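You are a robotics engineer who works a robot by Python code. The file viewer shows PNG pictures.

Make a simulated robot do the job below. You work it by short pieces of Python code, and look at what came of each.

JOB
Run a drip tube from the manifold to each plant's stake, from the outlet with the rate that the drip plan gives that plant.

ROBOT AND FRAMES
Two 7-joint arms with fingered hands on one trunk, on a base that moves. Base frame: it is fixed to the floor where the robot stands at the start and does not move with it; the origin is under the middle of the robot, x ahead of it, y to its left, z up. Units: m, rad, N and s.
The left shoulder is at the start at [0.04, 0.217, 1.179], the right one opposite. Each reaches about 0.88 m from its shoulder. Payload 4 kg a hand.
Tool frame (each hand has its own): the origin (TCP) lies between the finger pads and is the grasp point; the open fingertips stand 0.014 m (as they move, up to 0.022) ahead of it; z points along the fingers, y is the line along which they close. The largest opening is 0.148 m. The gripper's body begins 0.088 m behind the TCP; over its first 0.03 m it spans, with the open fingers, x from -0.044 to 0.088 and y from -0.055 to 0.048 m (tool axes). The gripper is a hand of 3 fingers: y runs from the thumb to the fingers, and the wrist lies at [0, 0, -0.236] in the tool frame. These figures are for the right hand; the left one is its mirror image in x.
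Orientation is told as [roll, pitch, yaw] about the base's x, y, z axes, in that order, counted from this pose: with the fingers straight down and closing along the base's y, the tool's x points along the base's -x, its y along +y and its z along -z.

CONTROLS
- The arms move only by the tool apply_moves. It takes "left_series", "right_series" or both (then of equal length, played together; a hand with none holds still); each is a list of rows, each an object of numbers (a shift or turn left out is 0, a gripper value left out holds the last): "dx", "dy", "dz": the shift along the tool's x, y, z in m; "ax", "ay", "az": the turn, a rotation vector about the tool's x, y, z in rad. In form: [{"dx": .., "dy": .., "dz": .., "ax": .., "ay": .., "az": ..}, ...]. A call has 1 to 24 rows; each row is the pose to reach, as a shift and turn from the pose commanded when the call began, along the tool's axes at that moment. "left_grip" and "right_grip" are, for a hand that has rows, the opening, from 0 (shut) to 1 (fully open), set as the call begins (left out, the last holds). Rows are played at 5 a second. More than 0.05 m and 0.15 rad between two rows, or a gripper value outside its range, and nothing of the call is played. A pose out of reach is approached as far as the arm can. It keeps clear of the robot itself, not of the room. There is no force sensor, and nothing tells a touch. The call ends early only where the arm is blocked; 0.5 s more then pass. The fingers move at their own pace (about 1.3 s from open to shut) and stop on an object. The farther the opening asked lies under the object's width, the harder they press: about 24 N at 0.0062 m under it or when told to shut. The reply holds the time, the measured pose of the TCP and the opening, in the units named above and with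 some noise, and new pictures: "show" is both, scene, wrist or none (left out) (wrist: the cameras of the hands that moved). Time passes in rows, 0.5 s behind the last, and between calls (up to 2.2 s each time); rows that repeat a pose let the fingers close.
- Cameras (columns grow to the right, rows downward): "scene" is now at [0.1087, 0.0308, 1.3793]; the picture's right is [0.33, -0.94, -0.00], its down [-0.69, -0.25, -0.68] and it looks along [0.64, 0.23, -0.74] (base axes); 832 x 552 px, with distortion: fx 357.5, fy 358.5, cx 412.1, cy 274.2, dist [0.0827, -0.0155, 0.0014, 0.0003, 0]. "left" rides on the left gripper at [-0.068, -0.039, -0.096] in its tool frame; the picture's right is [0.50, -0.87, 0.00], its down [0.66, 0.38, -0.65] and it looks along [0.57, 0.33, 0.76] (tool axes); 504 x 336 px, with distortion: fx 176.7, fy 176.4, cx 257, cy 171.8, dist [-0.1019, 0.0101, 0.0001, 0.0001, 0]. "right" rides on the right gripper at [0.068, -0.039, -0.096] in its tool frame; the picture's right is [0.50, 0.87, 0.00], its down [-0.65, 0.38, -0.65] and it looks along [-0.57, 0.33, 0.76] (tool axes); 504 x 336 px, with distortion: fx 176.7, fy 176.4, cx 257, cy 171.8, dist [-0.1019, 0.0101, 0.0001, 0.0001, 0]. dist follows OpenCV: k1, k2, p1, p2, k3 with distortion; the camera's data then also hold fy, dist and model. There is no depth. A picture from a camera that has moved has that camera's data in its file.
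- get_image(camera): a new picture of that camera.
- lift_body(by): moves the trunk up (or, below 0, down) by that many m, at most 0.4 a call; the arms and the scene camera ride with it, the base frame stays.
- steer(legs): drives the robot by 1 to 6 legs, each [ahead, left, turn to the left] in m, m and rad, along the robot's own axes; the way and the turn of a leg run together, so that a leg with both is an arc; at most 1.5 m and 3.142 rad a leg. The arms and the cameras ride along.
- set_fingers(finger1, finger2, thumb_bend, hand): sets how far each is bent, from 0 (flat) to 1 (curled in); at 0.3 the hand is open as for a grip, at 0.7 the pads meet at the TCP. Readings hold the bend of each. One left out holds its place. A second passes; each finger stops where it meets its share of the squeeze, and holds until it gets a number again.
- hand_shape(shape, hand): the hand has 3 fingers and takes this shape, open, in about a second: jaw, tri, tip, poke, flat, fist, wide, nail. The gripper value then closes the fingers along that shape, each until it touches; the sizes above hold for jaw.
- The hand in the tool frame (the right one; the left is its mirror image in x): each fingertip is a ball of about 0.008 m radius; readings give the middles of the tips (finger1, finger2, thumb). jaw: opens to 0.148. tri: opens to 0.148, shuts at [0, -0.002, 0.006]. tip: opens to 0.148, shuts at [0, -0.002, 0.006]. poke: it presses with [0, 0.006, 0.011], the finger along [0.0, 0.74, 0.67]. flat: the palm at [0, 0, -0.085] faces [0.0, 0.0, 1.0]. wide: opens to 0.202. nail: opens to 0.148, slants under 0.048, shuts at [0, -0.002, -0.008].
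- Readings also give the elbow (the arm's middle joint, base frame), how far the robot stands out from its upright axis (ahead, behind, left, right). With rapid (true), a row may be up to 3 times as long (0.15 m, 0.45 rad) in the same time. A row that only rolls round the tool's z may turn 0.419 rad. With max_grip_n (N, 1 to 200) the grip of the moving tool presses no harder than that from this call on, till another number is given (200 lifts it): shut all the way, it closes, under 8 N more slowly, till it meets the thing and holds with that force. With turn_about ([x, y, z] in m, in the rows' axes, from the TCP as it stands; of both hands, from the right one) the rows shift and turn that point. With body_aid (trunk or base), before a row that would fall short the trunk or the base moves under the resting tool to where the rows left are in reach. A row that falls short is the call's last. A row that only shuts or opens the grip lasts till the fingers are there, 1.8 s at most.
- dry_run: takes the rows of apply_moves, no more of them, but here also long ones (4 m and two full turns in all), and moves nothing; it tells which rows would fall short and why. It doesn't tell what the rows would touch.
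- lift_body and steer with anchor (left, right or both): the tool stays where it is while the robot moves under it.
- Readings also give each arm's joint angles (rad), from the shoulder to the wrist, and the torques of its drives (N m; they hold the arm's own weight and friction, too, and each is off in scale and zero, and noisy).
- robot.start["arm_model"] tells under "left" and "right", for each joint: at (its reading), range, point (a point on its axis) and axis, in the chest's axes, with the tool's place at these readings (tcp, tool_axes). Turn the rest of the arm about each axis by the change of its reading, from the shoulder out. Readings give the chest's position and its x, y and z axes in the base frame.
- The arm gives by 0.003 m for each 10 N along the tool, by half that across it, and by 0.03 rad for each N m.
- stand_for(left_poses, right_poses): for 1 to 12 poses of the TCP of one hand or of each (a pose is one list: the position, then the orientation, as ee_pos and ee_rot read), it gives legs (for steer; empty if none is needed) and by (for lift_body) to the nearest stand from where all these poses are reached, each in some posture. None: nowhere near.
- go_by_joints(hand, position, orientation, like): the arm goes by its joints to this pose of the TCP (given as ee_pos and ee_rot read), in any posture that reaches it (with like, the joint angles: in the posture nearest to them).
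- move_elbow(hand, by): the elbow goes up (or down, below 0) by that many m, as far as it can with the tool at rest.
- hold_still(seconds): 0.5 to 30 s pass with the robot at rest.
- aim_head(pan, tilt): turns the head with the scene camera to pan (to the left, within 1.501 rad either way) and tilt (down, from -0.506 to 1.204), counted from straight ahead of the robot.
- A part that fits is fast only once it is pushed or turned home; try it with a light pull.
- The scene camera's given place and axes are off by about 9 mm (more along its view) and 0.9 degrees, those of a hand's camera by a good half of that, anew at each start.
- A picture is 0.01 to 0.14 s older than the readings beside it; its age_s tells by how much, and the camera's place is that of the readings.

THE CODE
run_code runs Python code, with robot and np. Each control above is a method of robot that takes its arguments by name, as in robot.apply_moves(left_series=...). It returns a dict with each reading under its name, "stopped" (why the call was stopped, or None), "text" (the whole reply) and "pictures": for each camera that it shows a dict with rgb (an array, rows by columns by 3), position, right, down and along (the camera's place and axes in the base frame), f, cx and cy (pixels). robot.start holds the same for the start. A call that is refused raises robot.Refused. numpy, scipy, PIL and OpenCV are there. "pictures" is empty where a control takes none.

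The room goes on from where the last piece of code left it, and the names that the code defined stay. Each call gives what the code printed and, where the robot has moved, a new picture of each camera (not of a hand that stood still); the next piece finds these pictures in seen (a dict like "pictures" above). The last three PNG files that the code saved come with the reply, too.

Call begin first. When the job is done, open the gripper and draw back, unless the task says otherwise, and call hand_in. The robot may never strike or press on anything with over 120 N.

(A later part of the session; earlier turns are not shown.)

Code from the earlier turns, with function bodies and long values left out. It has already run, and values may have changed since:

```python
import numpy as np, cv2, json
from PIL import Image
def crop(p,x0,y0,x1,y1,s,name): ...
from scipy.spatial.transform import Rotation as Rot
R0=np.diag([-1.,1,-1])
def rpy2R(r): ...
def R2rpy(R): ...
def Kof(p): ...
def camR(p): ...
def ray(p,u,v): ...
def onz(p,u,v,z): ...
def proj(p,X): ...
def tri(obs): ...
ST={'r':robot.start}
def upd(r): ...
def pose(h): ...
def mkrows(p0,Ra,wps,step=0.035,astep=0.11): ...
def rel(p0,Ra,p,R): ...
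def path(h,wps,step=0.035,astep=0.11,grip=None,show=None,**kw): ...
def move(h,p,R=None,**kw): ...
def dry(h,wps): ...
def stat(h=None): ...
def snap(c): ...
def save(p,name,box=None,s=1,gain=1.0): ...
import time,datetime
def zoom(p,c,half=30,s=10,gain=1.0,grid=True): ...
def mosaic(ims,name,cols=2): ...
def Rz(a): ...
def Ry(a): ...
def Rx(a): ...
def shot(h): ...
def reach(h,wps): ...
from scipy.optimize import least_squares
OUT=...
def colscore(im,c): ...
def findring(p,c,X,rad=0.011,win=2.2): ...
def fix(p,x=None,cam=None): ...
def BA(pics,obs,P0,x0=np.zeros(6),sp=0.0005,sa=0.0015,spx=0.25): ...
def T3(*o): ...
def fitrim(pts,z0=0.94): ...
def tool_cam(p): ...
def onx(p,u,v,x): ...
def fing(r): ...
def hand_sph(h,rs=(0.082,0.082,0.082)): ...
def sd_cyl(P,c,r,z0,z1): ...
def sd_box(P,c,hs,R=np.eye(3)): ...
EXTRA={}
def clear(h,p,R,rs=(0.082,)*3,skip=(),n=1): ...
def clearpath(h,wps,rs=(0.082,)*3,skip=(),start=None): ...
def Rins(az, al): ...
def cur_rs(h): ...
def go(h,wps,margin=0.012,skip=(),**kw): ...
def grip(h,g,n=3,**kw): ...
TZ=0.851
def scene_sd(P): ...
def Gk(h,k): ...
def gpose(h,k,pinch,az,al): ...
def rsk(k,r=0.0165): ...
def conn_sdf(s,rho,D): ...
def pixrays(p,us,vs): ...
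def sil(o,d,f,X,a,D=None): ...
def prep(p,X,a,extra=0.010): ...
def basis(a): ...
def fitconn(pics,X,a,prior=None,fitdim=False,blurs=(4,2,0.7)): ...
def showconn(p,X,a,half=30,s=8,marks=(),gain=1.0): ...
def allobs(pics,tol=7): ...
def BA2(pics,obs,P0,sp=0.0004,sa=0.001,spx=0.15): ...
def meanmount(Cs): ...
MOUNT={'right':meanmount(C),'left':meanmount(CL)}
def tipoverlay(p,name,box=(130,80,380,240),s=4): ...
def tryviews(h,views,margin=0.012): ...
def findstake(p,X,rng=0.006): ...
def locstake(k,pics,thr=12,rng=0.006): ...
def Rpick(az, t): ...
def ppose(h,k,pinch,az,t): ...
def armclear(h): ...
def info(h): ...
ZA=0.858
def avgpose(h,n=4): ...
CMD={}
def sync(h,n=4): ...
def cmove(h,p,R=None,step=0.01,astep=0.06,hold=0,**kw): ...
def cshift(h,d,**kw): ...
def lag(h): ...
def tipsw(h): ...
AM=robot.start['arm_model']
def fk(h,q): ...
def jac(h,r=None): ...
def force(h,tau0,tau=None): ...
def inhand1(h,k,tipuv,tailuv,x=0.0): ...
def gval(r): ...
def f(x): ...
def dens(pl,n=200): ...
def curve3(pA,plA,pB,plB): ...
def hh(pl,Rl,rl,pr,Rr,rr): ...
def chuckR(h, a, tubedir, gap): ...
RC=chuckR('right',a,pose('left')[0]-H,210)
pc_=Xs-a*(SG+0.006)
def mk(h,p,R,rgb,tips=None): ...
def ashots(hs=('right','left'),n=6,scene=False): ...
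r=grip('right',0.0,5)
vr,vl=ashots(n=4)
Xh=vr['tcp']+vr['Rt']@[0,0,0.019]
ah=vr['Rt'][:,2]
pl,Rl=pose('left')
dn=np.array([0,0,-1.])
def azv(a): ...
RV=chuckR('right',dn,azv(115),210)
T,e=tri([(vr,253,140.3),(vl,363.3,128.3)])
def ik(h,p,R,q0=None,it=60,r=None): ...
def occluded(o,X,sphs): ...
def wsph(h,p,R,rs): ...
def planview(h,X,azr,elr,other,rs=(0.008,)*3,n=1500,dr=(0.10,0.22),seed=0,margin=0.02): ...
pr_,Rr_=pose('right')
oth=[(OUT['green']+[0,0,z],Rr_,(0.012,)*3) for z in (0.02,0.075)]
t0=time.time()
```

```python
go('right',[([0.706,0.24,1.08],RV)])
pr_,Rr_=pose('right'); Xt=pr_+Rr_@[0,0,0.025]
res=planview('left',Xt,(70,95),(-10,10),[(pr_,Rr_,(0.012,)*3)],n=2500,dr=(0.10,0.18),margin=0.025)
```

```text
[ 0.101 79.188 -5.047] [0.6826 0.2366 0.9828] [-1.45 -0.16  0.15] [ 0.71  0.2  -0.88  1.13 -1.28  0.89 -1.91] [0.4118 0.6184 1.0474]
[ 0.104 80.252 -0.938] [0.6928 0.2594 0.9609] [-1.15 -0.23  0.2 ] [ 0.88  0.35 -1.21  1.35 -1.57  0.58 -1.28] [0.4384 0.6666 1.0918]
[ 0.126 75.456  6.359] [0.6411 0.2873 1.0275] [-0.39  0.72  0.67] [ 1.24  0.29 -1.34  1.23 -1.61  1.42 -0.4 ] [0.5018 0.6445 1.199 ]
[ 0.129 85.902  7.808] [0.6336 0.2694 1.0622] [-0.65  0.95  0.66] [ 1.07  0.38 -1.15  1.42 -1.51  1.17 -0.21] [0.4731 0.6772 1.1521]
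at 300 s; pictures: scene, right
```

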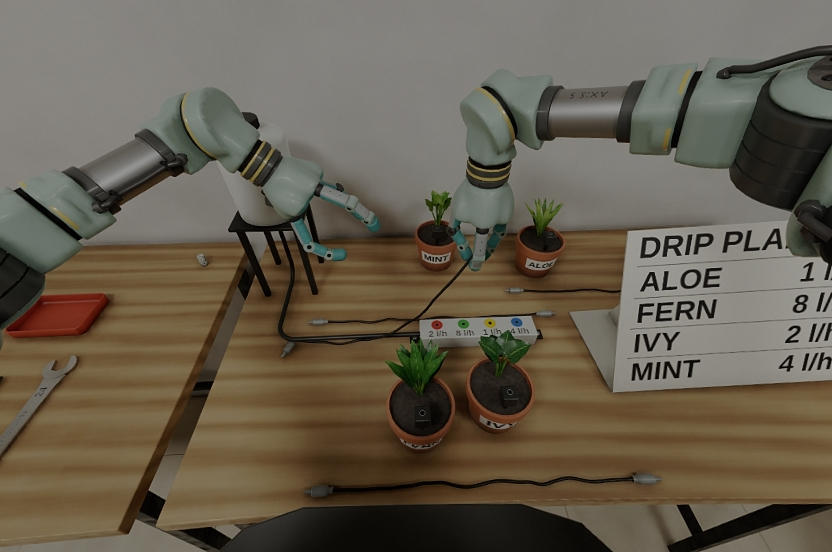

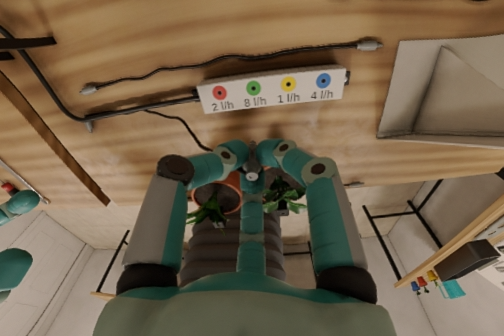

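```python
TIP={'right':np.array([0.0011,-0.0006,0.0312])}
vr_old=vr
RV=chuckR('right',dn,azv(120),210)
go('right',[(OUT['green']+[0,0,0.04]-RV@TIP['right'],RV)],step=0.02)
v,=ashots(('right',),6)
for c in OUT:
    q=findring(v,c,OUT[c])
    if q is not None: print(c,(onz(v,*q,OUT[c][2])-OUT[c])*1000)
CMD['right']=(v['tcp'],v['Rt'])
def hover(h,X,R,hgt,it=2,n=6):
    tgt=np.array(X)+[0,0,hgt]
    cmove(h,tgt-R@TIP[h],R)
    for i in range(it):
        p,Rm=avgpose(h,n); e=p+Rm@TIP[h]-tgt; ea=Rot.from_matrix(Rm@R.T).as_rotvec()
        print('hover err mm',e*1000,'deg',np.degrees(ea))
        if np.linalg.norm(e)<0.00045: break
        cshift(h,-e)
    return p,Rm
hover('right',OUT['green'],RV,0.004)
v2,=ashots(('right',),4)
mosaic([zoom(x,(253,155),30,8,1.5)[0] for x in (vr_old,v,v2)],'a.png',3); info('right')
```

```text
red [-0.8886  1.9623  0.    ]
green [-0.69   1.833  0.   ]
yellow [-0.6247  1.4086  0.    ]
blue [-0.4455  0.7355  0.    ]
hover err mm [ 0.8356 -1.2694 -0.0579] deg [-0.1432 -0.2481  0.0004]
hover err mm [-0.6144 -0.7861 -1.3579] deg [-0.1432 -0.2481  0.0004]
right [0.7054, 0.2424, 0.9219] q [1.487, 0.286, -1.95, 1.194, -1.895, 1.374, -0.525] elbow [0.5139, 0.06, 1.2689] arm (0.0902, 'plant_ivy') hand (0.0208, 'manifold', 'f29')
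at 317 s; pictures: scene, right, a.png
```

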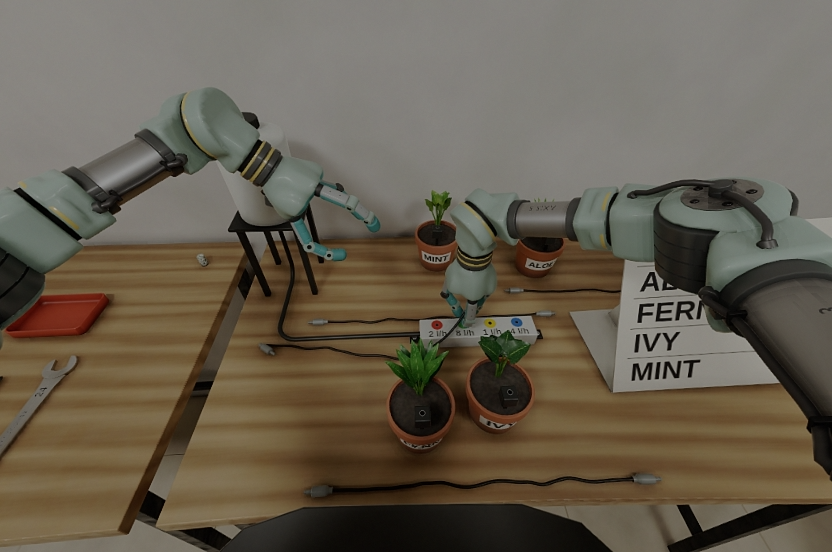

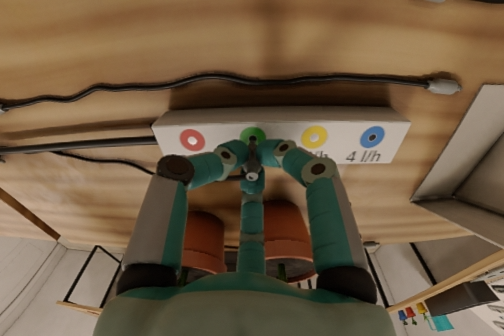

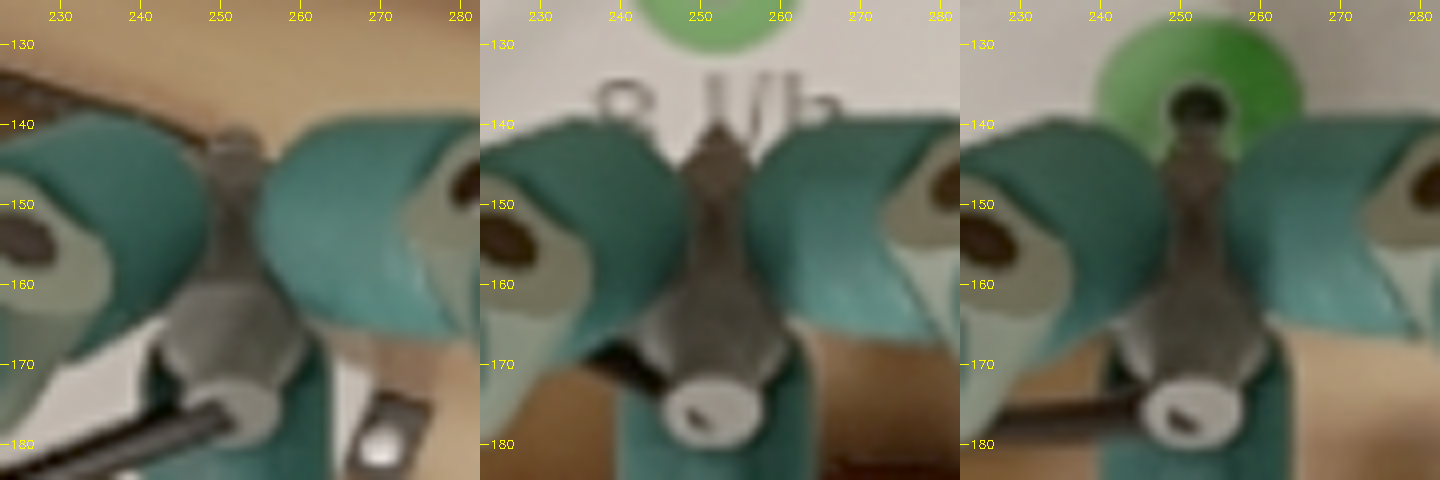

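```python
def findhole(p,X,rng=0.003):
    # dark disc inside a light rim; uses only the half facing away from the barrel if needed
    return findstake(p,X,rng)
def ringfix(v,extra=()):
    o=[(OUT[c],findring(v,c,OUT[c])) for c in OUT]; o=[x for x in o if x[1] is not None]+list(extra)
    def f(d): return np.concatenate([(proj(v,X-d)-q)/0.25 for X,q in o]+[d/0.001])
    s=least_squares(f,np.zeros(3),x_scale=1e-3); print('n',len(o),'true-minus-read mm',s.x*1000,'res',np.round(s.fun[:-3]*0.25,2))
    return s.x
for x,ex in ((v,()),(v2,[(OUT['green'],np.array([252.2,138.2]))])):
    d=ringfix(x,ex); print('tip - hole mm',(x['tcp']+d+x['Rt']@TIP['right']-OUT['green'])*1000)
print(proj(MOUNT['right'],TIP['right']))
```

```text
n 4 true-minus-read mm [ 0.1305 -1.581  -1.11  ] res [-0.05 -0.19  0.2  -0.03  0.13  0.02 -0.21  0.15]
tip - hole mm [ 0.1787 -1.8476 39.7244]
n 4 true-minus-read mm [-0.9541 -1.0609  0.0741] res [-0.16  0.27  0.25  0.13 -0.26 -0.    0.2  -0.35]
tip - hole mm [-0.0185 -0.6137  4.2412]
[253.0166 140.2959]
at 317 s; pictures: none, as the robot has not moved
```

```python
def meantau(h,n=3):
    return np.mean([upd(robot.hold_still(seconds=0.5))[h+'_joint torques'] for _ in range(n)],0)
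def descend(h,X,nmax,fmax,tau0,step=0.001,d=np.array([0,0,-1.])):
    for i in range(nmax):
        r=cshift(h,d*step); F=force(h,tau0); p,R=pose(h); t=p+R@TIP[h]-X; tc_=CMD[h][0]+CMD[h][1]@TIP[h]-X
        print(i,'tip mm',np.round(t*1000,1),'cmd',np.round(tc_[2]*1000,1),'F',F,'fz',np.round(np.array(r[h+'_fingertips'])[:,2]*1000,1))
        if F[2]>fmax or r['stopped']: break
    return F
cshift('right',[0,0,-0.001]); tau0=meantau('right')
F=descend('right',OUT['green'],12,6,tau0)
v3,=ashots(('right',),2)
mosaic([zoom(x,(253,155),30,8,1.5)[0] for x in (v2,v3)],'a.png',2)
```

```text
0 tip mm [0.  0.1 3.5] cmd 3.4 F [-0.2 -0.4  1.1] fz [5.3 6.1 5.5]
1 tip mm [1.5 0.  2.6] cmd 2.4 F [-0.2 -0.7  0.3] fz [5.3 6.1 5.5]
2 tip mm [-0.1  0.2  1.8] cmd 1.4 F [ 0.1 -0.4  1.1] fz [5.3 6.1 5.5]
3 tip mm [-0.3  0.4  1.6] cmd 0.4 F [-0.3 -0.1  1.2] fz [5.3 6.1 5.5]
4 tip mm [ 1.2  1.1 -0.6] cmd -0.6 F [-0.4 -0.7  0.5] fz [5.3 6.1 5.5]
5 tip mm [ 0.9  1.3 -1. ] cmd -1.6 F [ 0.3 -1.5  1.4] fz [5.3 6.1 5.5]
6 tip mm [ 0.9  1.  -2.6] cmd -2.6 F [ 0.4 -2.   2.4] fz [5.3 6.1 5.5]
7 tip mm [-0.3 -0.9 -3.8] cmd -3.6 F [ 0.6 -1.9  3. ] fz [5.3 6.1 5.5]
8 tip mm [-0.4 -0.9 -4. ] cmd -4.6 F [ 0.7 -2.2  3.7] fz [5.3 6.1 5.5]
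9 tip mm [ 1.3  1.3 -5.2] cmd -5.6 F [ 1.3 -2.3  3. ] fz [5.3 6.1 5.5]
10 tip mm [ 1.4  1.3 -5.2] cmd -6.6 F [ 0.9 -2.3  4.3] fz [5.3 6.1 5.5]
11 tip mm [ 0.9  0.7 -4.5] cmd -7.6 F [ 0.8 -2.7  5.9] fz [5.3 6.1 5.5]
at 328 s; pictures: scene, right, a.png
```

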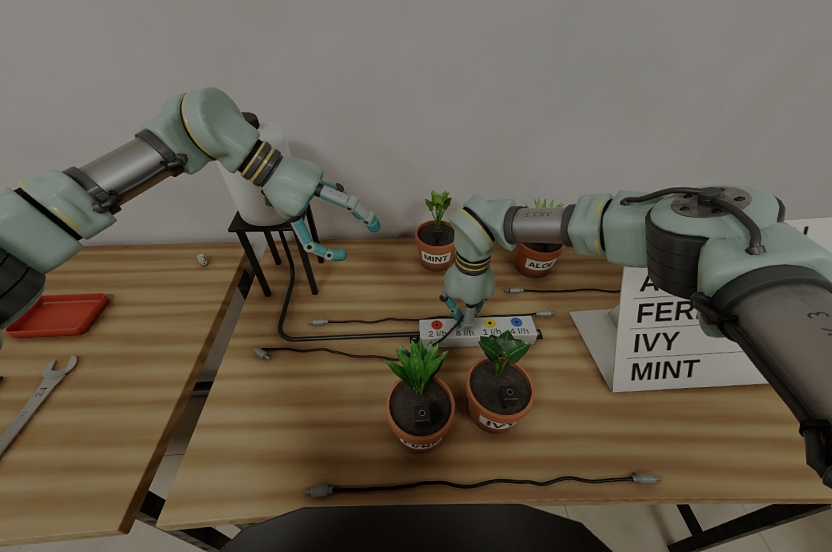

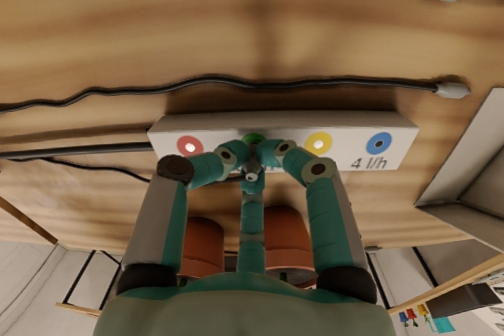

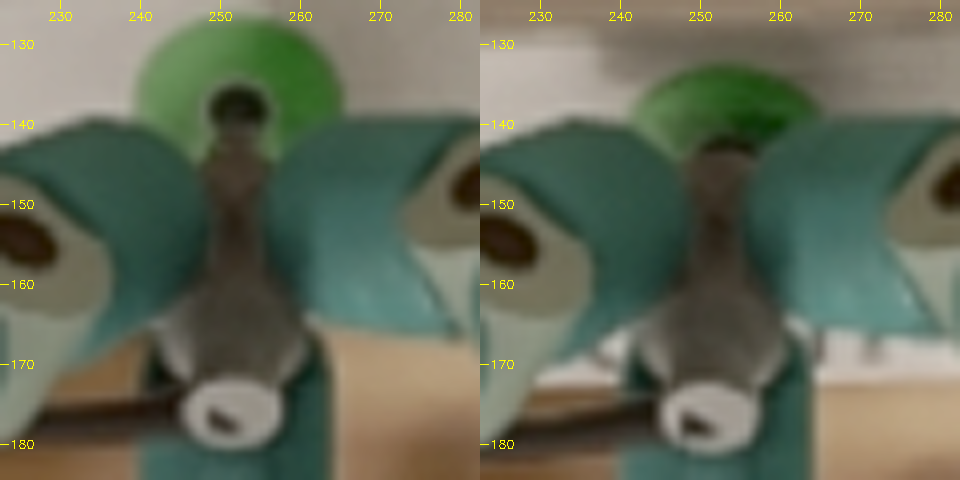

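```python
def depth(v,h,c):
    d=ringfix(v); t=(v['tcp']+d+v['Rt']@TIP[h]-OUT[c])*1000; print('tip-hole by camera',t); return t
depth(v3,'right','green')
cshift('right',[0.0001,-0.0005,0])
F=descend('right',OUT['green'],12,17,tau0)
v4,=ashots(('right',),2); depth(v4,'right','green')
mosaic([zoom(x,(253,155),30,8,1.5)[0] for x in (v3,v4)],'a.png',2)
```

```text
n 2 true-minus-read mm [-0.3769  0.2694 -1.2621] res [ 0.17  0.25 -0.2  -0.29]
tip-hole by camera [ 0.497   0.957  -5.8179]
0 tip mm [ 0.9  0.7 -4.7] cmd -8.6 F [ 0.6 -2.3  5.8] fz [5.3 6.1 5.5]
1 tip mm [ 0.9  1.6 -7.1] cmd -9.6 F [ 0.6 -2.7  6.7] fz [5.3 6.1 5.5]
2 tip mm [ 0.9  1.6 -7.3] cmd -10.6 F [ 0.2 -2.8  8.2] fz [5.3 6.1 5.5]
3 tip mm [ 0.9  1.  -7.9] cmd -11.6 F [-0.1 -3.   8.9] fz [5.3 6.1 5.5]
4 tip mm [ 0.9  1.  -8.1] cmd -12.6 F [-0.4 -2.8  9.7] fz [5.3 6.1 5.5]
5 tip mm [  1.3   1.1 -10.9] cmd -13.6 F [-0.3 -2.1  7.5] fz [5.3 6.1 5.5]
6 tip mm [  1.3   1.2 -11.4] cmd -14.6 F [-0.  -2.5  7.5] fz [5.3 6.1 5.5]
7 tip mm [  1.2   0.7 -11.5] cmd -15.6 F [-0.3 -2.7  7.7] fz [5.3 6.1 5.5]
8 tip mm [  1.4   0.8 -11.7] cmd -16.6 F [-0.7 -3.5  9.6] fz [5.3 6.1 5.5]
9 tip mm [  1.4   0.7 -11.9] cmd -17.6 F [-1.1 -3.3 11.2] fz [5.3 6.2 5.5]
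10 tip mm [  2.    1.5 -12.6] cmd -18.6 F [-1.6 -3.8 13.4] fz [5.3 6.2 5.5]
11 tip mm [  2.    1.5 -12.8] cmd -19.6 F [-2.2 -3.8 15.2] fz [5.3 6.2 5.5]
n 1 true-minus-read mm [-0.2377 -0.0492  0.1978] res [0.   0.02]
tip-hole by camera [  1.8906   1.411  -12.6081]
at 337 s; pictures: scene, right, a.png
```

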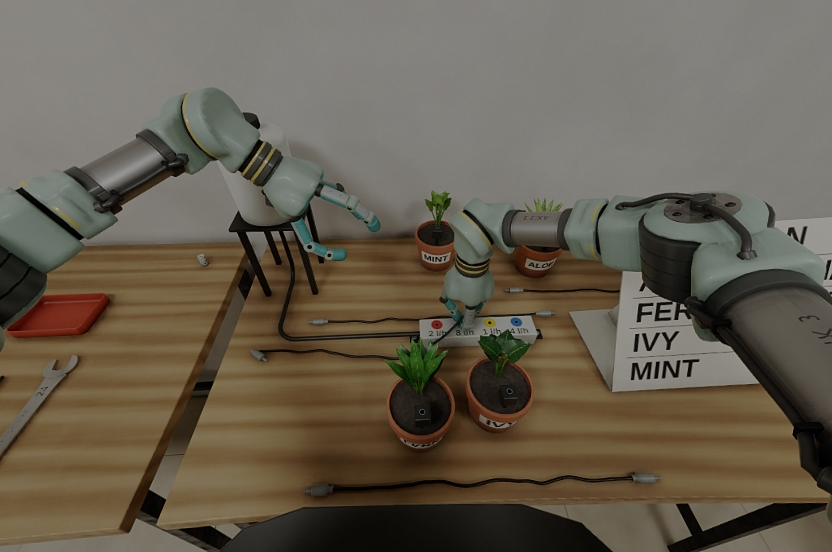

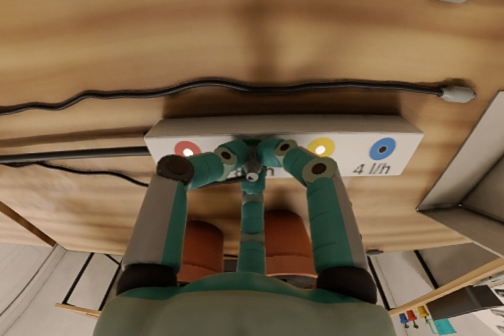

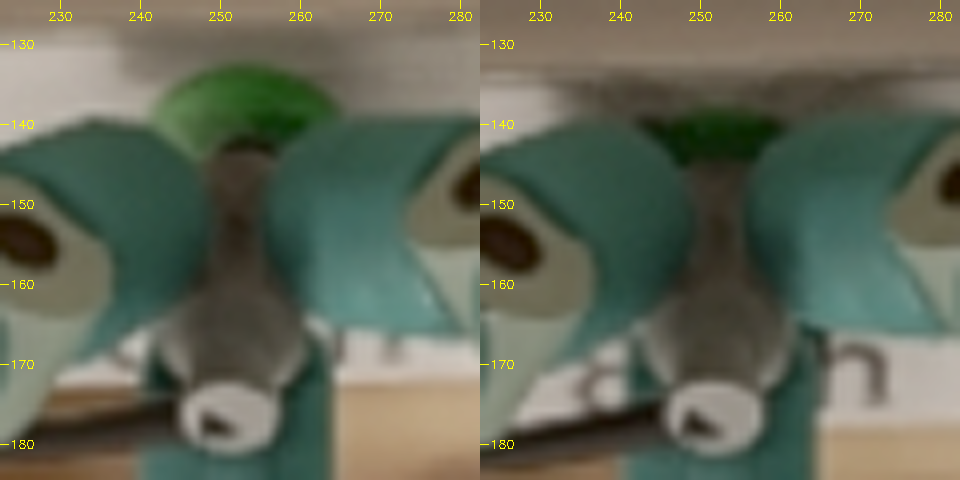

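```python
cshift('right',[0.0005,0,0.005],step=0.002)
for i in range(4):
    r=cshift('right',[0,0,0.001]); F=force('right',tau0,meantau('right',2)); p,R=pose('right')
    print(np.round((p+R@TIP['right']-OUT['green'])*1000,1),'cmd',np.round((CMD['right'][0]+CMD['right'][1]@TIP['right']-OUT['green'])[2]*1000,1),F)
    if F[2]<-3: break
v5,=ashots(('right',),2); depth(v5,'right','green')
cshift('right',[0,0,-0.002])
grip('right',gval(0.024),4)
cshift('right',[0,0,0.05],step=0.012)
v6,=ashots(('right',),3)
Xs=OUT['green'].copy()
mosaic([zoom(v5,(253,155),30,8,1.5)[0],showconn(v6,Xs,dn,30,8,gain=1.4)],'a.png',2)
```

```text
[  1.8   1.4 -12.4] cmd -13.6 [ 0.2 -3.1  6.1]
[  1.8   1.5 -12.3] cmd -12.6 [ 0.5 -3.   4.2]
[  1.7   1.5 -12.1] cmd -11.6 [ 0.9 -2.7  2. ]
[  1.4   0.6 -12. ] cmd -10.6 [ 1.8 -1.6 -1.4]
n 1 true-minus-read mm [-0.3026  0.3176 -0.0892] res [-0.02  0.01]
tip-hole by camera [  1.102    0.9122 -12.0482]
at 349 s; pictures: scene, right, a.png
```

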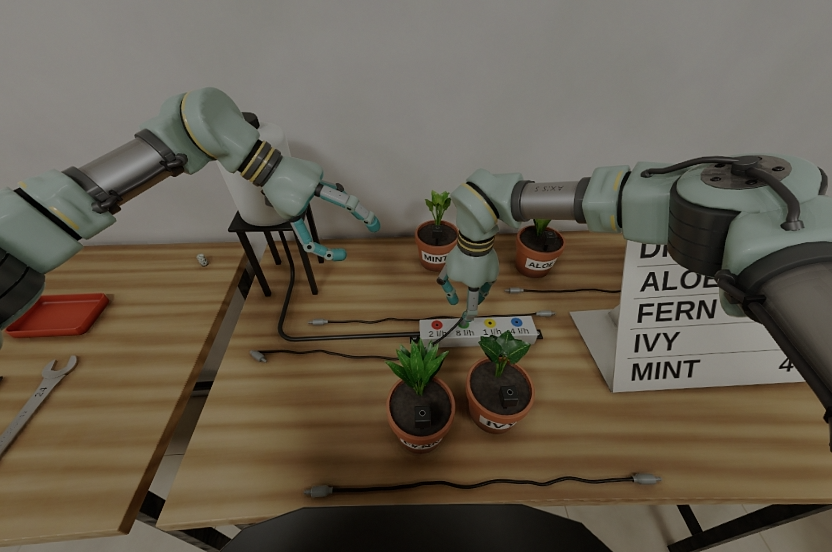

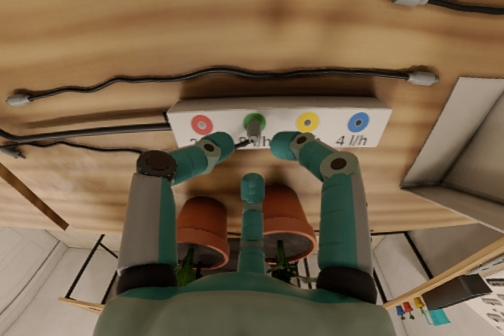

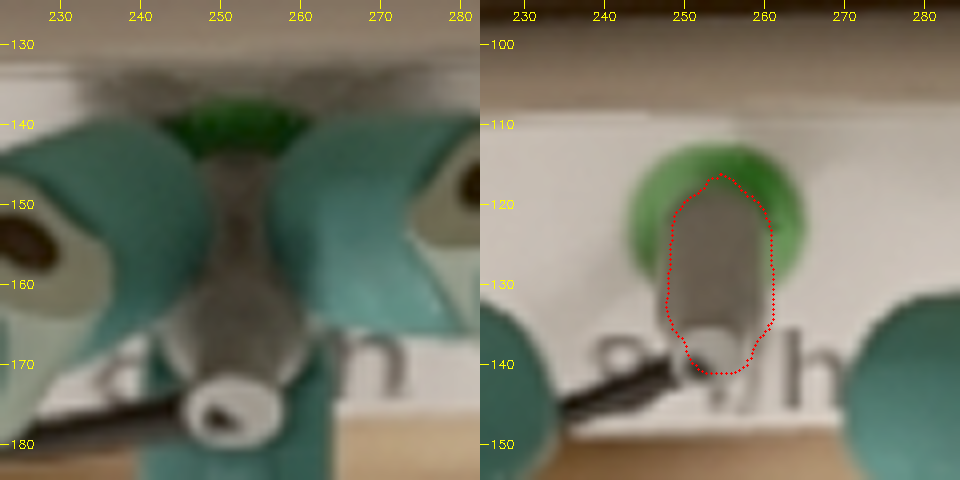

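```python
def sshot(): return fix(dict(snap('scene'),cam='scene'))
EXTRA['plug_green']=(OUT['green'][:2],0.007,0.887,0.92)
go('right',[([0.70,0.24,1.13],pose('right')[1])])
go('left',[([0.60,0.62,1.16],Rx(-20)@Rz(90)@R0),([0.45,0.85,1.18],Rz(60)@R0)])
r=upd(robot.steer(legs=[[-0.05,0.2,0]])); print(r['robot x, y, heading'])
sc=sshot()
uv=proj(sc,[0.64,0.66,ZA]); print(uv)
Image.fromarray(zoom(sc,uv,40,10,1.4)[0]).save('a.png'); info('right'); info('left')
```

```text
[0.0701, 0.5483, -0.0]
[361.5172 338.4552]
right [0.6489, 0.4436, 1.1302] q [1.866, 0.337, -1.915, 1.321, -1.759, 1.691, -0.654] elbow [0.4491, 0.2392, 1.4067] arm (0.1576, 'tank') hand (0.1147, 'plant_fern', 'f29')
left [0.3993, 1.0509, 1.1809] q [2.004, 1.546, -1.639, 1.963, -2.358, 2.438, -1.019] elbow [0.1446, 1.1316, 1.3258] arm (0.4601, 'table') hand (0.2644, 'column', 'f23')
at 357 s; pictures: scene, right, left, a.png
```

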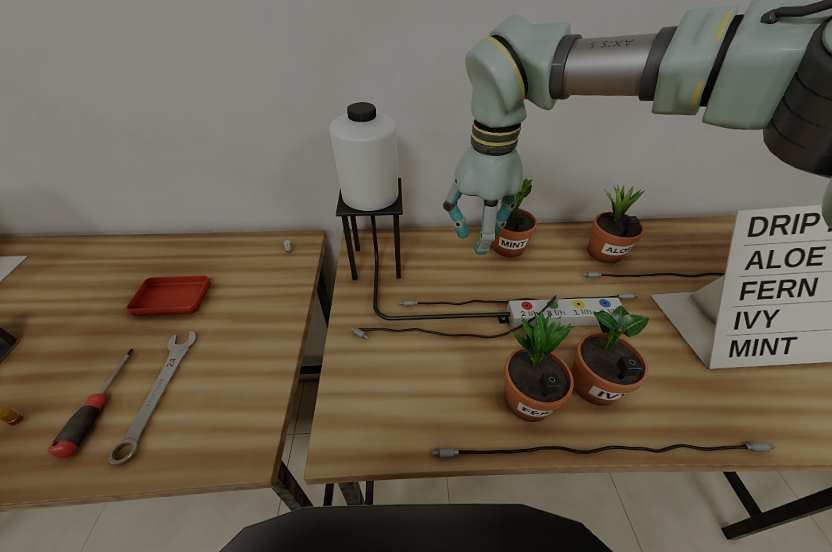

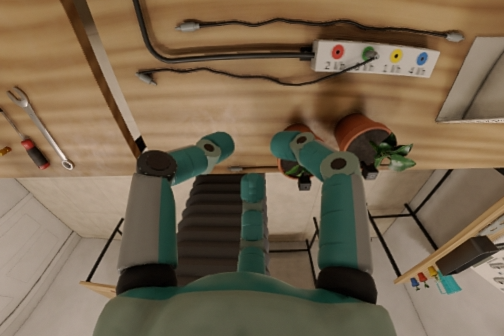

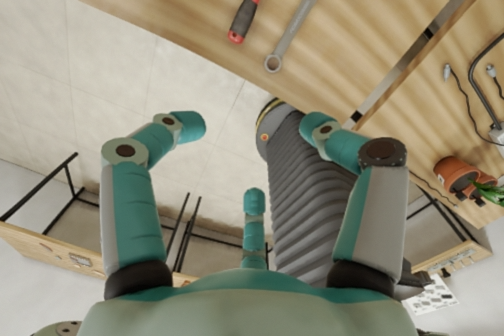

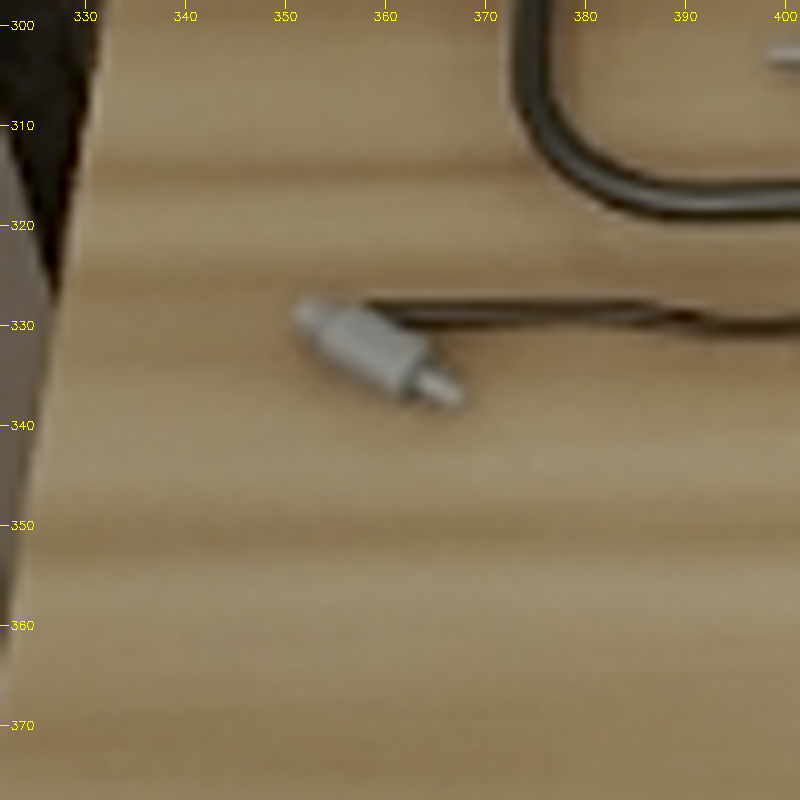

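```python
print(onz(sc,351.5,328.3,ZA),onz(sc,367.7,337.2,ZA))
for uv in [(380,328.5),(400,330)]: print(onz(sc,*uv,0.8535))
go('right',[([0.55,0.18,1.17],pose('right')[1])])
grip('left',gval(0.024))
RL=Rz(-88)@R0
go('left',[([0.52,0.72,1.12],Rz(-20)@R0),([0.64,0.55,1.02],RL),([0.65,0.55,0.915],RL)]); info('left')
vl,=ashots(('left',),2)
save(vl,'a.png',(130,20,390,240),4,1.1)
```

```text
[0.6669 0.6844 0.858 ] [0.643  0.6471 0.858 ]
[0.6686 0.6225 0.8535]
[0.6639 0.5783 0.8535]
POSE ERR right [ 0.0013 -0.0039 -0.001 ] 0.0022360679029641835
left [0.6511, 0.5513, 0.9155] q [1.412, 0.037, -1.857, 0.981, -1.969, 1.464, -2.567] elbow [0.4711, 0.7524, 1.2448] arm (0.1095, 'tank') hand (0.0505, 'table', 'th9')
at 370 s; pictures: scene, right, left, a.png
```

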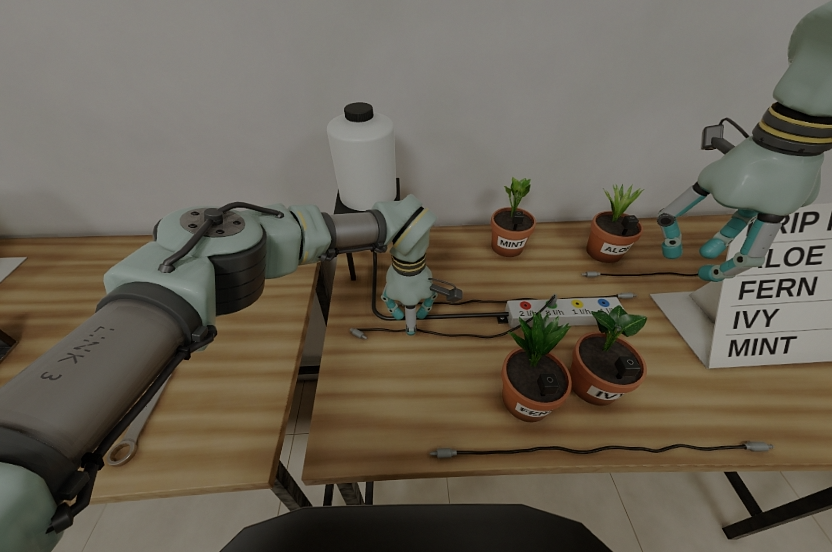

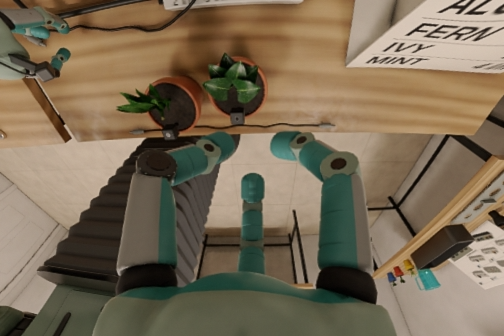

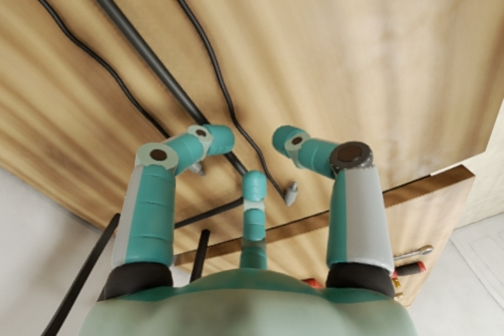

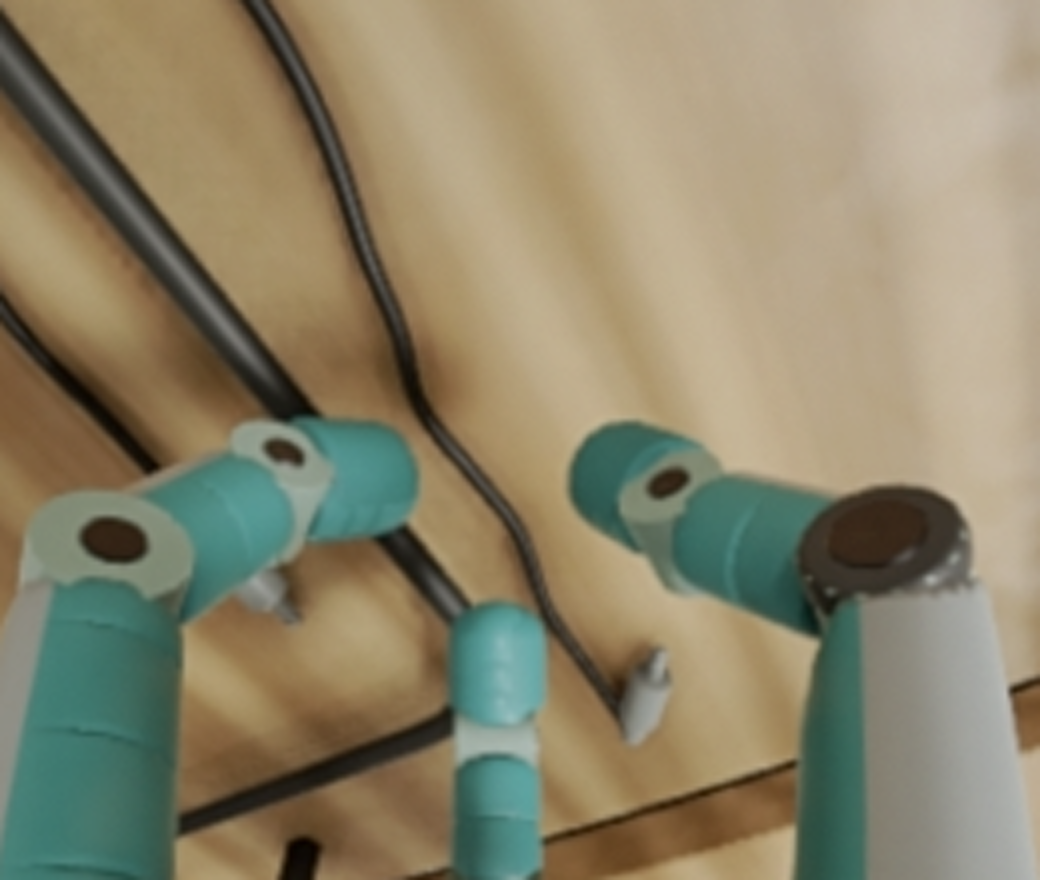

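```python
def cp(u,v,box,s): return box[0]+(u+.5)/s-.5, box[1]+(v+.5)/s-.5
for uv in [(400,340),(420,410),(465,465),(515,525),(548,610),(620,715)]: print(onz(vl,*cp(*uv,(130,20),4),0.8535))
for uv in [(280,390),(430,580)]: print('hose',onz(vl,*cp(*uv,(130,20),4),0.857))
def touchdown(h,pos,R,fmax=2.5,n=7,start=0.008):
    sync(h,2); cmove(h,np.array(pos)+[0,0,start],R); tau0=meantau(h,2)
    for i in range(n):
        r=cshift(h,[0,0,-0.002]); F=force(h,tau0); z=tipsw(h)[:,2]
        if F[2]>fmax or z.min()<TZ+0.0075: break
    print('touch',z,F); return tau0
tp_=onz(vl,*cp(478,480,(130,20),4),0.8535); print(tp_)
RL=Rz(-92)@R0
pos=tp_+RL[:,1]*0.002; pos[2]=TZ+0.0155
grip('left',gval(0.021))
tau0=touchdown('left',pos,RL)
r=grip('left',0.0,5); print(r['left_fingertips'])
va=fix(shot('left'))
cshift('left',[0,0,0.03],step=0.005); print(ST['r']['left_fingertips'])
vb=fix(shot('left'))
mosaic([zoom(v,(260,160),70,4,1.1)[0] for v in (va,vb)],'a.png')
```

```text
[0.6626 0.5246 0.8535]
[0.668  0.542  0.8535]
[0.666  0.5608 0.8535]
[0.6632 0.5838 0.8535]
[0.6689 0.6165 0.8535]
[0.6679 0.6731 0.8535]
hose [0.6939 0.5199 0.857 ]
hose [0.693  0.5872 0.857 ]
[0.6652 0.5664 0.8535]
touch [0.8686 0.8697 0.8694] [-2.5 -0.   5.4]
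[[-0.004, 0.0045, 0.0051], [0.0056, 0.0031, 0.006], [0.0004, -0.0051, 0.0049]]
[[-0.004, 0.0045, 0.0051], [0.0056, 0.0031, 0.006], [0.0004, -0.0051, 0.0049]]
at 380 s; pictures: scene, left, a.png
```

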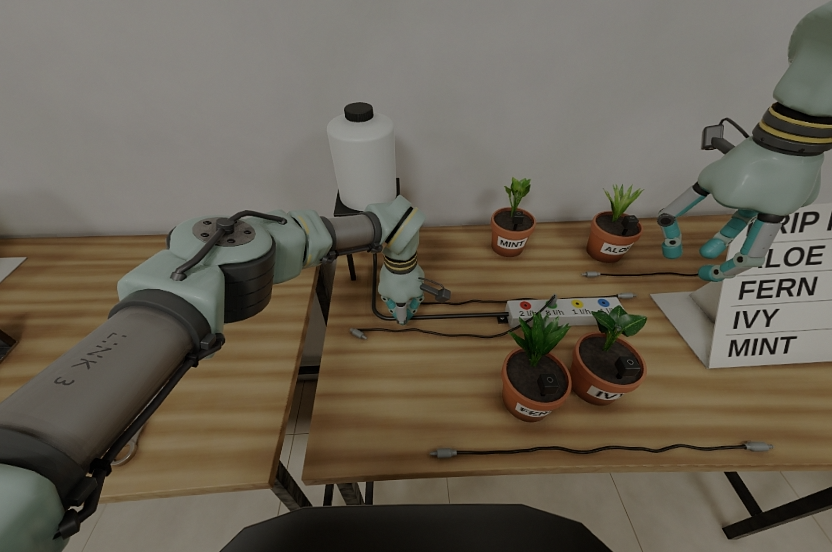

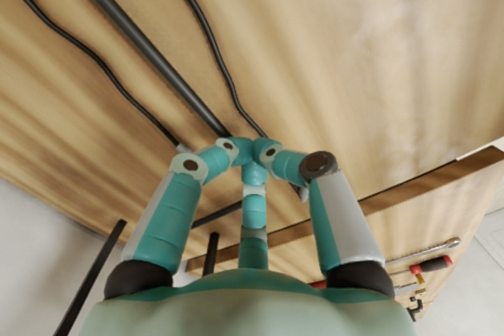

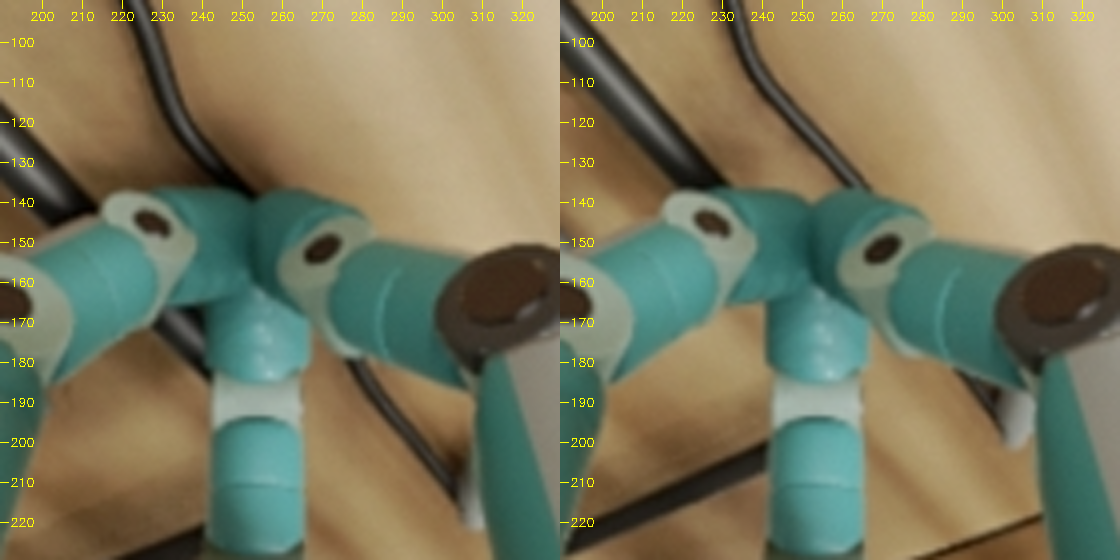

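```python
grip('left',gval(0.021))
pos=tp_-RL[:,1]*0.004; pos[2]=TZ+0.0155
cmove('left',pos+[0,0,0.02],RL)
tau0=touchdown('left',pos,RL)
v0=fix(shot('left'))
r=grip('left',0.0,5); print(r['left_fingertips'])
va=fix(shot('left'))
cshift('left',[0,0,0.03],step=0.005); print(ST['r']['left_fingertips'])
vb=fix(shot('left'))
mosaic([zoom(v,(260,160),70,4,1.1)[0] for v in (v0,va,vb)],'a.png',3)
```

```text
touch [0.8644 0.8649 0.8649] [-1.1 -0.1  3.1]
[[-0.0063, 0.0043, 0.0066], [0.0042, 0.0032, 0.0077], [0.0004, -0.0047, 0.0071]]
[[-0.0063, 0.0043, 0.0066], [0.0052, 0.0039, 0.0063], [0.0001, -0.0046, 0.0052]]
at 393 s; pictures: scene, left, a.png
```

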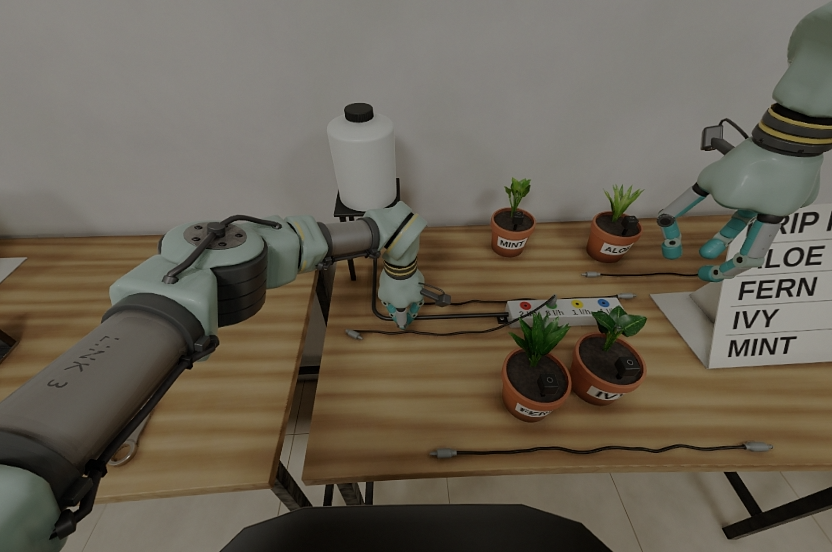

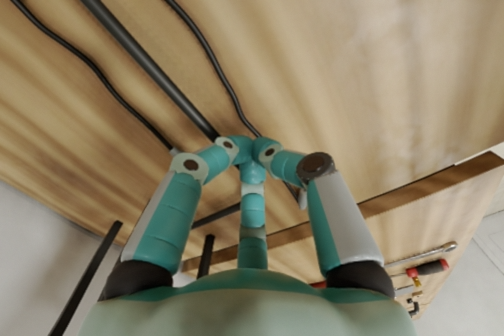

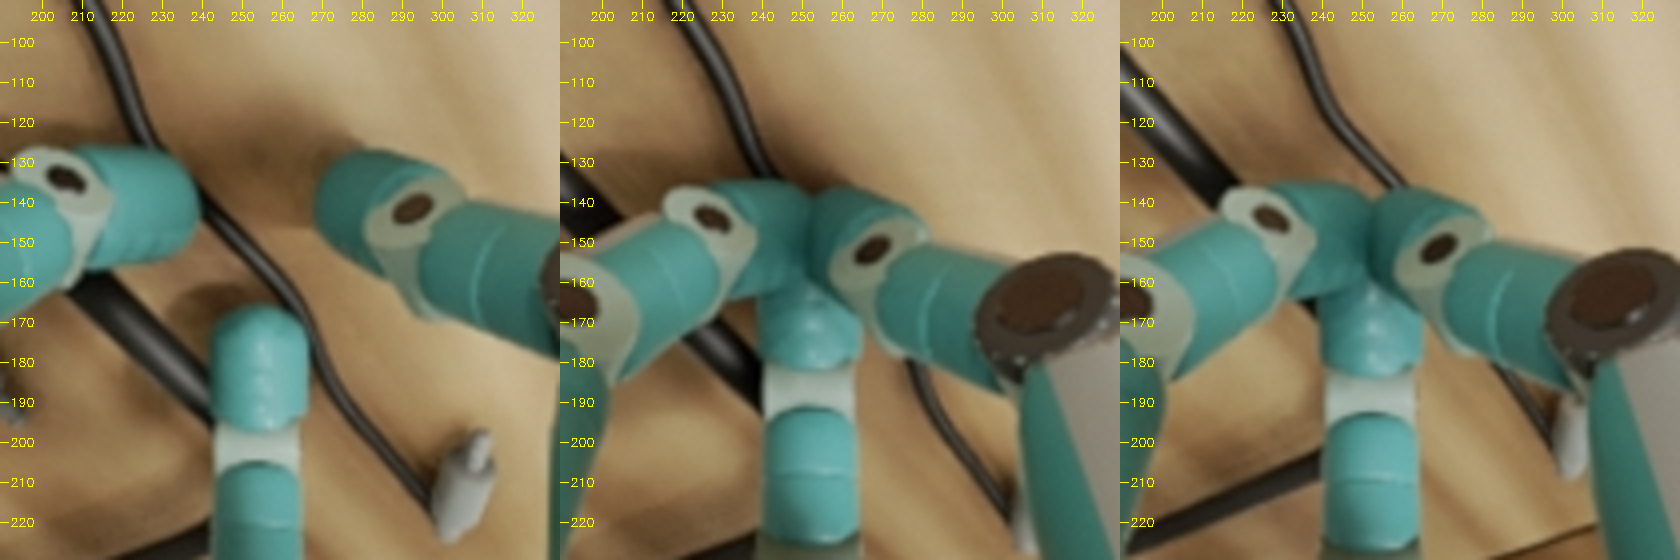

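```python
grip('left',gval(0.03))
RL=Rz(-33)@R0
go('left',[([0.655,0.60,0.93],Rz(-80)@R0),([0.655,0.668,0.925],RL)]); info('left')
vl,=ashots(('left',),2)
save(vl,'a.png',(150,40,350,220),5,1.1)
```

```text
left [0.6551, 0.6692, 0.9242] q [1.403, 0.323, -1.766, 1.182, -2.077, 1.527, -1.712] elbow [0.4575, 0.8539, 1.2479] arm (0.1003, 'tank') hand (0.0591, 'table', 'f19')
at 400 s; pictures: scene, left, a.png
```

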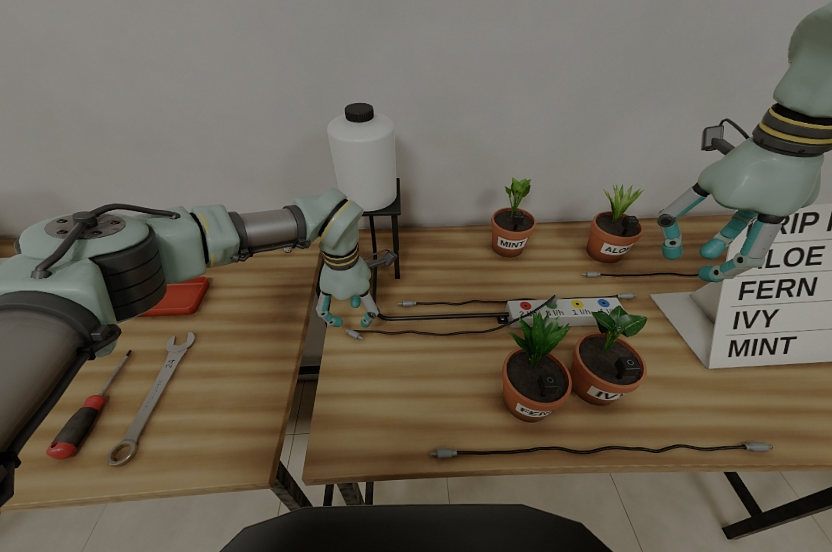

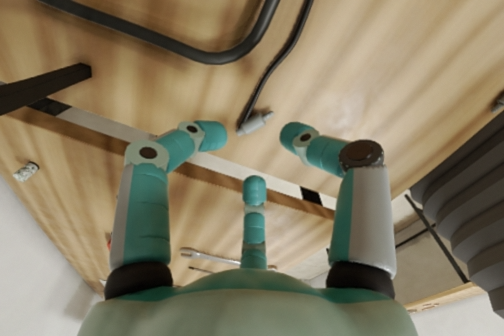

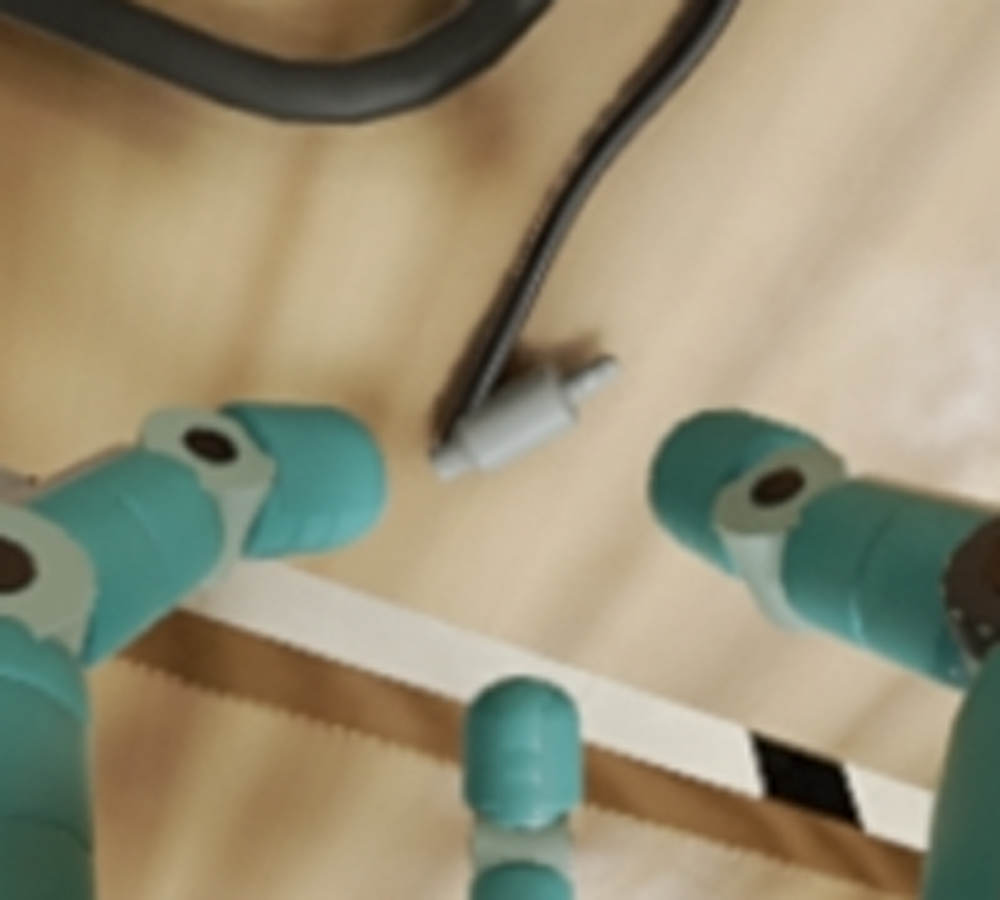

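```python
def lying(v,tipuv,hinguv):
    t=onz(v,*tipuv,ZA);hg=onz(v,*hinguv,ZA); a=t-hg; L=np.linalg.norm(a); a/=L
    ctr=(t+hg)/2-a*0.002; print('tip',t,'hinge',hg,'len',round(L,4),'az',round(np.degrees(np.arctan2(a[1],a[0])),1)); return ctr,a
ctr,a=lying(vl,cp(616,362,(150,40),5),cp(437,467,(150,40),5))
print([onz(vl,*cp(*uv,(150,40),5),0.856) for uv in[(490,365),(545,255),(600,150)]],'hose',[onz(vl,*cp(*uv,(150,40),5),0.858) for uv in[(300,95),(420,75),(500,20)]])
def graspR(h,a,thumbside):
    # vertical hand, tool x along the connector, thumb toward 'thumbside'
    n=np.cross([0,0,1.],a); n*=np.sign(n@thumbside); y=-n; z=np.array([0,0,-1.]); return np.c_[np.cross(y,z),y,z]
RL=graspR('left',a,np.array([1,-1,0.])); print(np.degrees(R2rpy(RL)))
pos=ctr+RL[:,1]*0.001; pos[2]=TZ+0.0155
grip('left',gval(0.033))
go('left',[(pos+[0,0,0.03],RL)])
tau0=touchdown('left',pos,RL)
v0=fix(shot('left'))
mosaic([zoom(v0,(255,150),70,6,1.1)[0]],'a.png',1)
```

```text
tip [0.6423 0.6526 0.858 ] hinge [0.6648 0.6901 0.858 ] len 0.0437 az -120.9
[array([0.6639, 0.6652, 0.856 ]), array([0.6639, 0.6411, 0.856 ]), array([0.6637, 0.6206, 0.856 ])] hose [array([0.7133, 0.6348, 0.858 ]), array([0.6962, 0.6233, 0.858 ]), array([0.6878, 0.6102, 0.858 ])]
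[ 0.      0.     59.0962]
POSE ERR left [ 0.0009 -0.0031  0.0006] 0.005612480948248716
touch [0.8574 0.8575 0.8577] [-0.4  0.5  1.5]
at 411 s; pictures: scene, left, a.png
```

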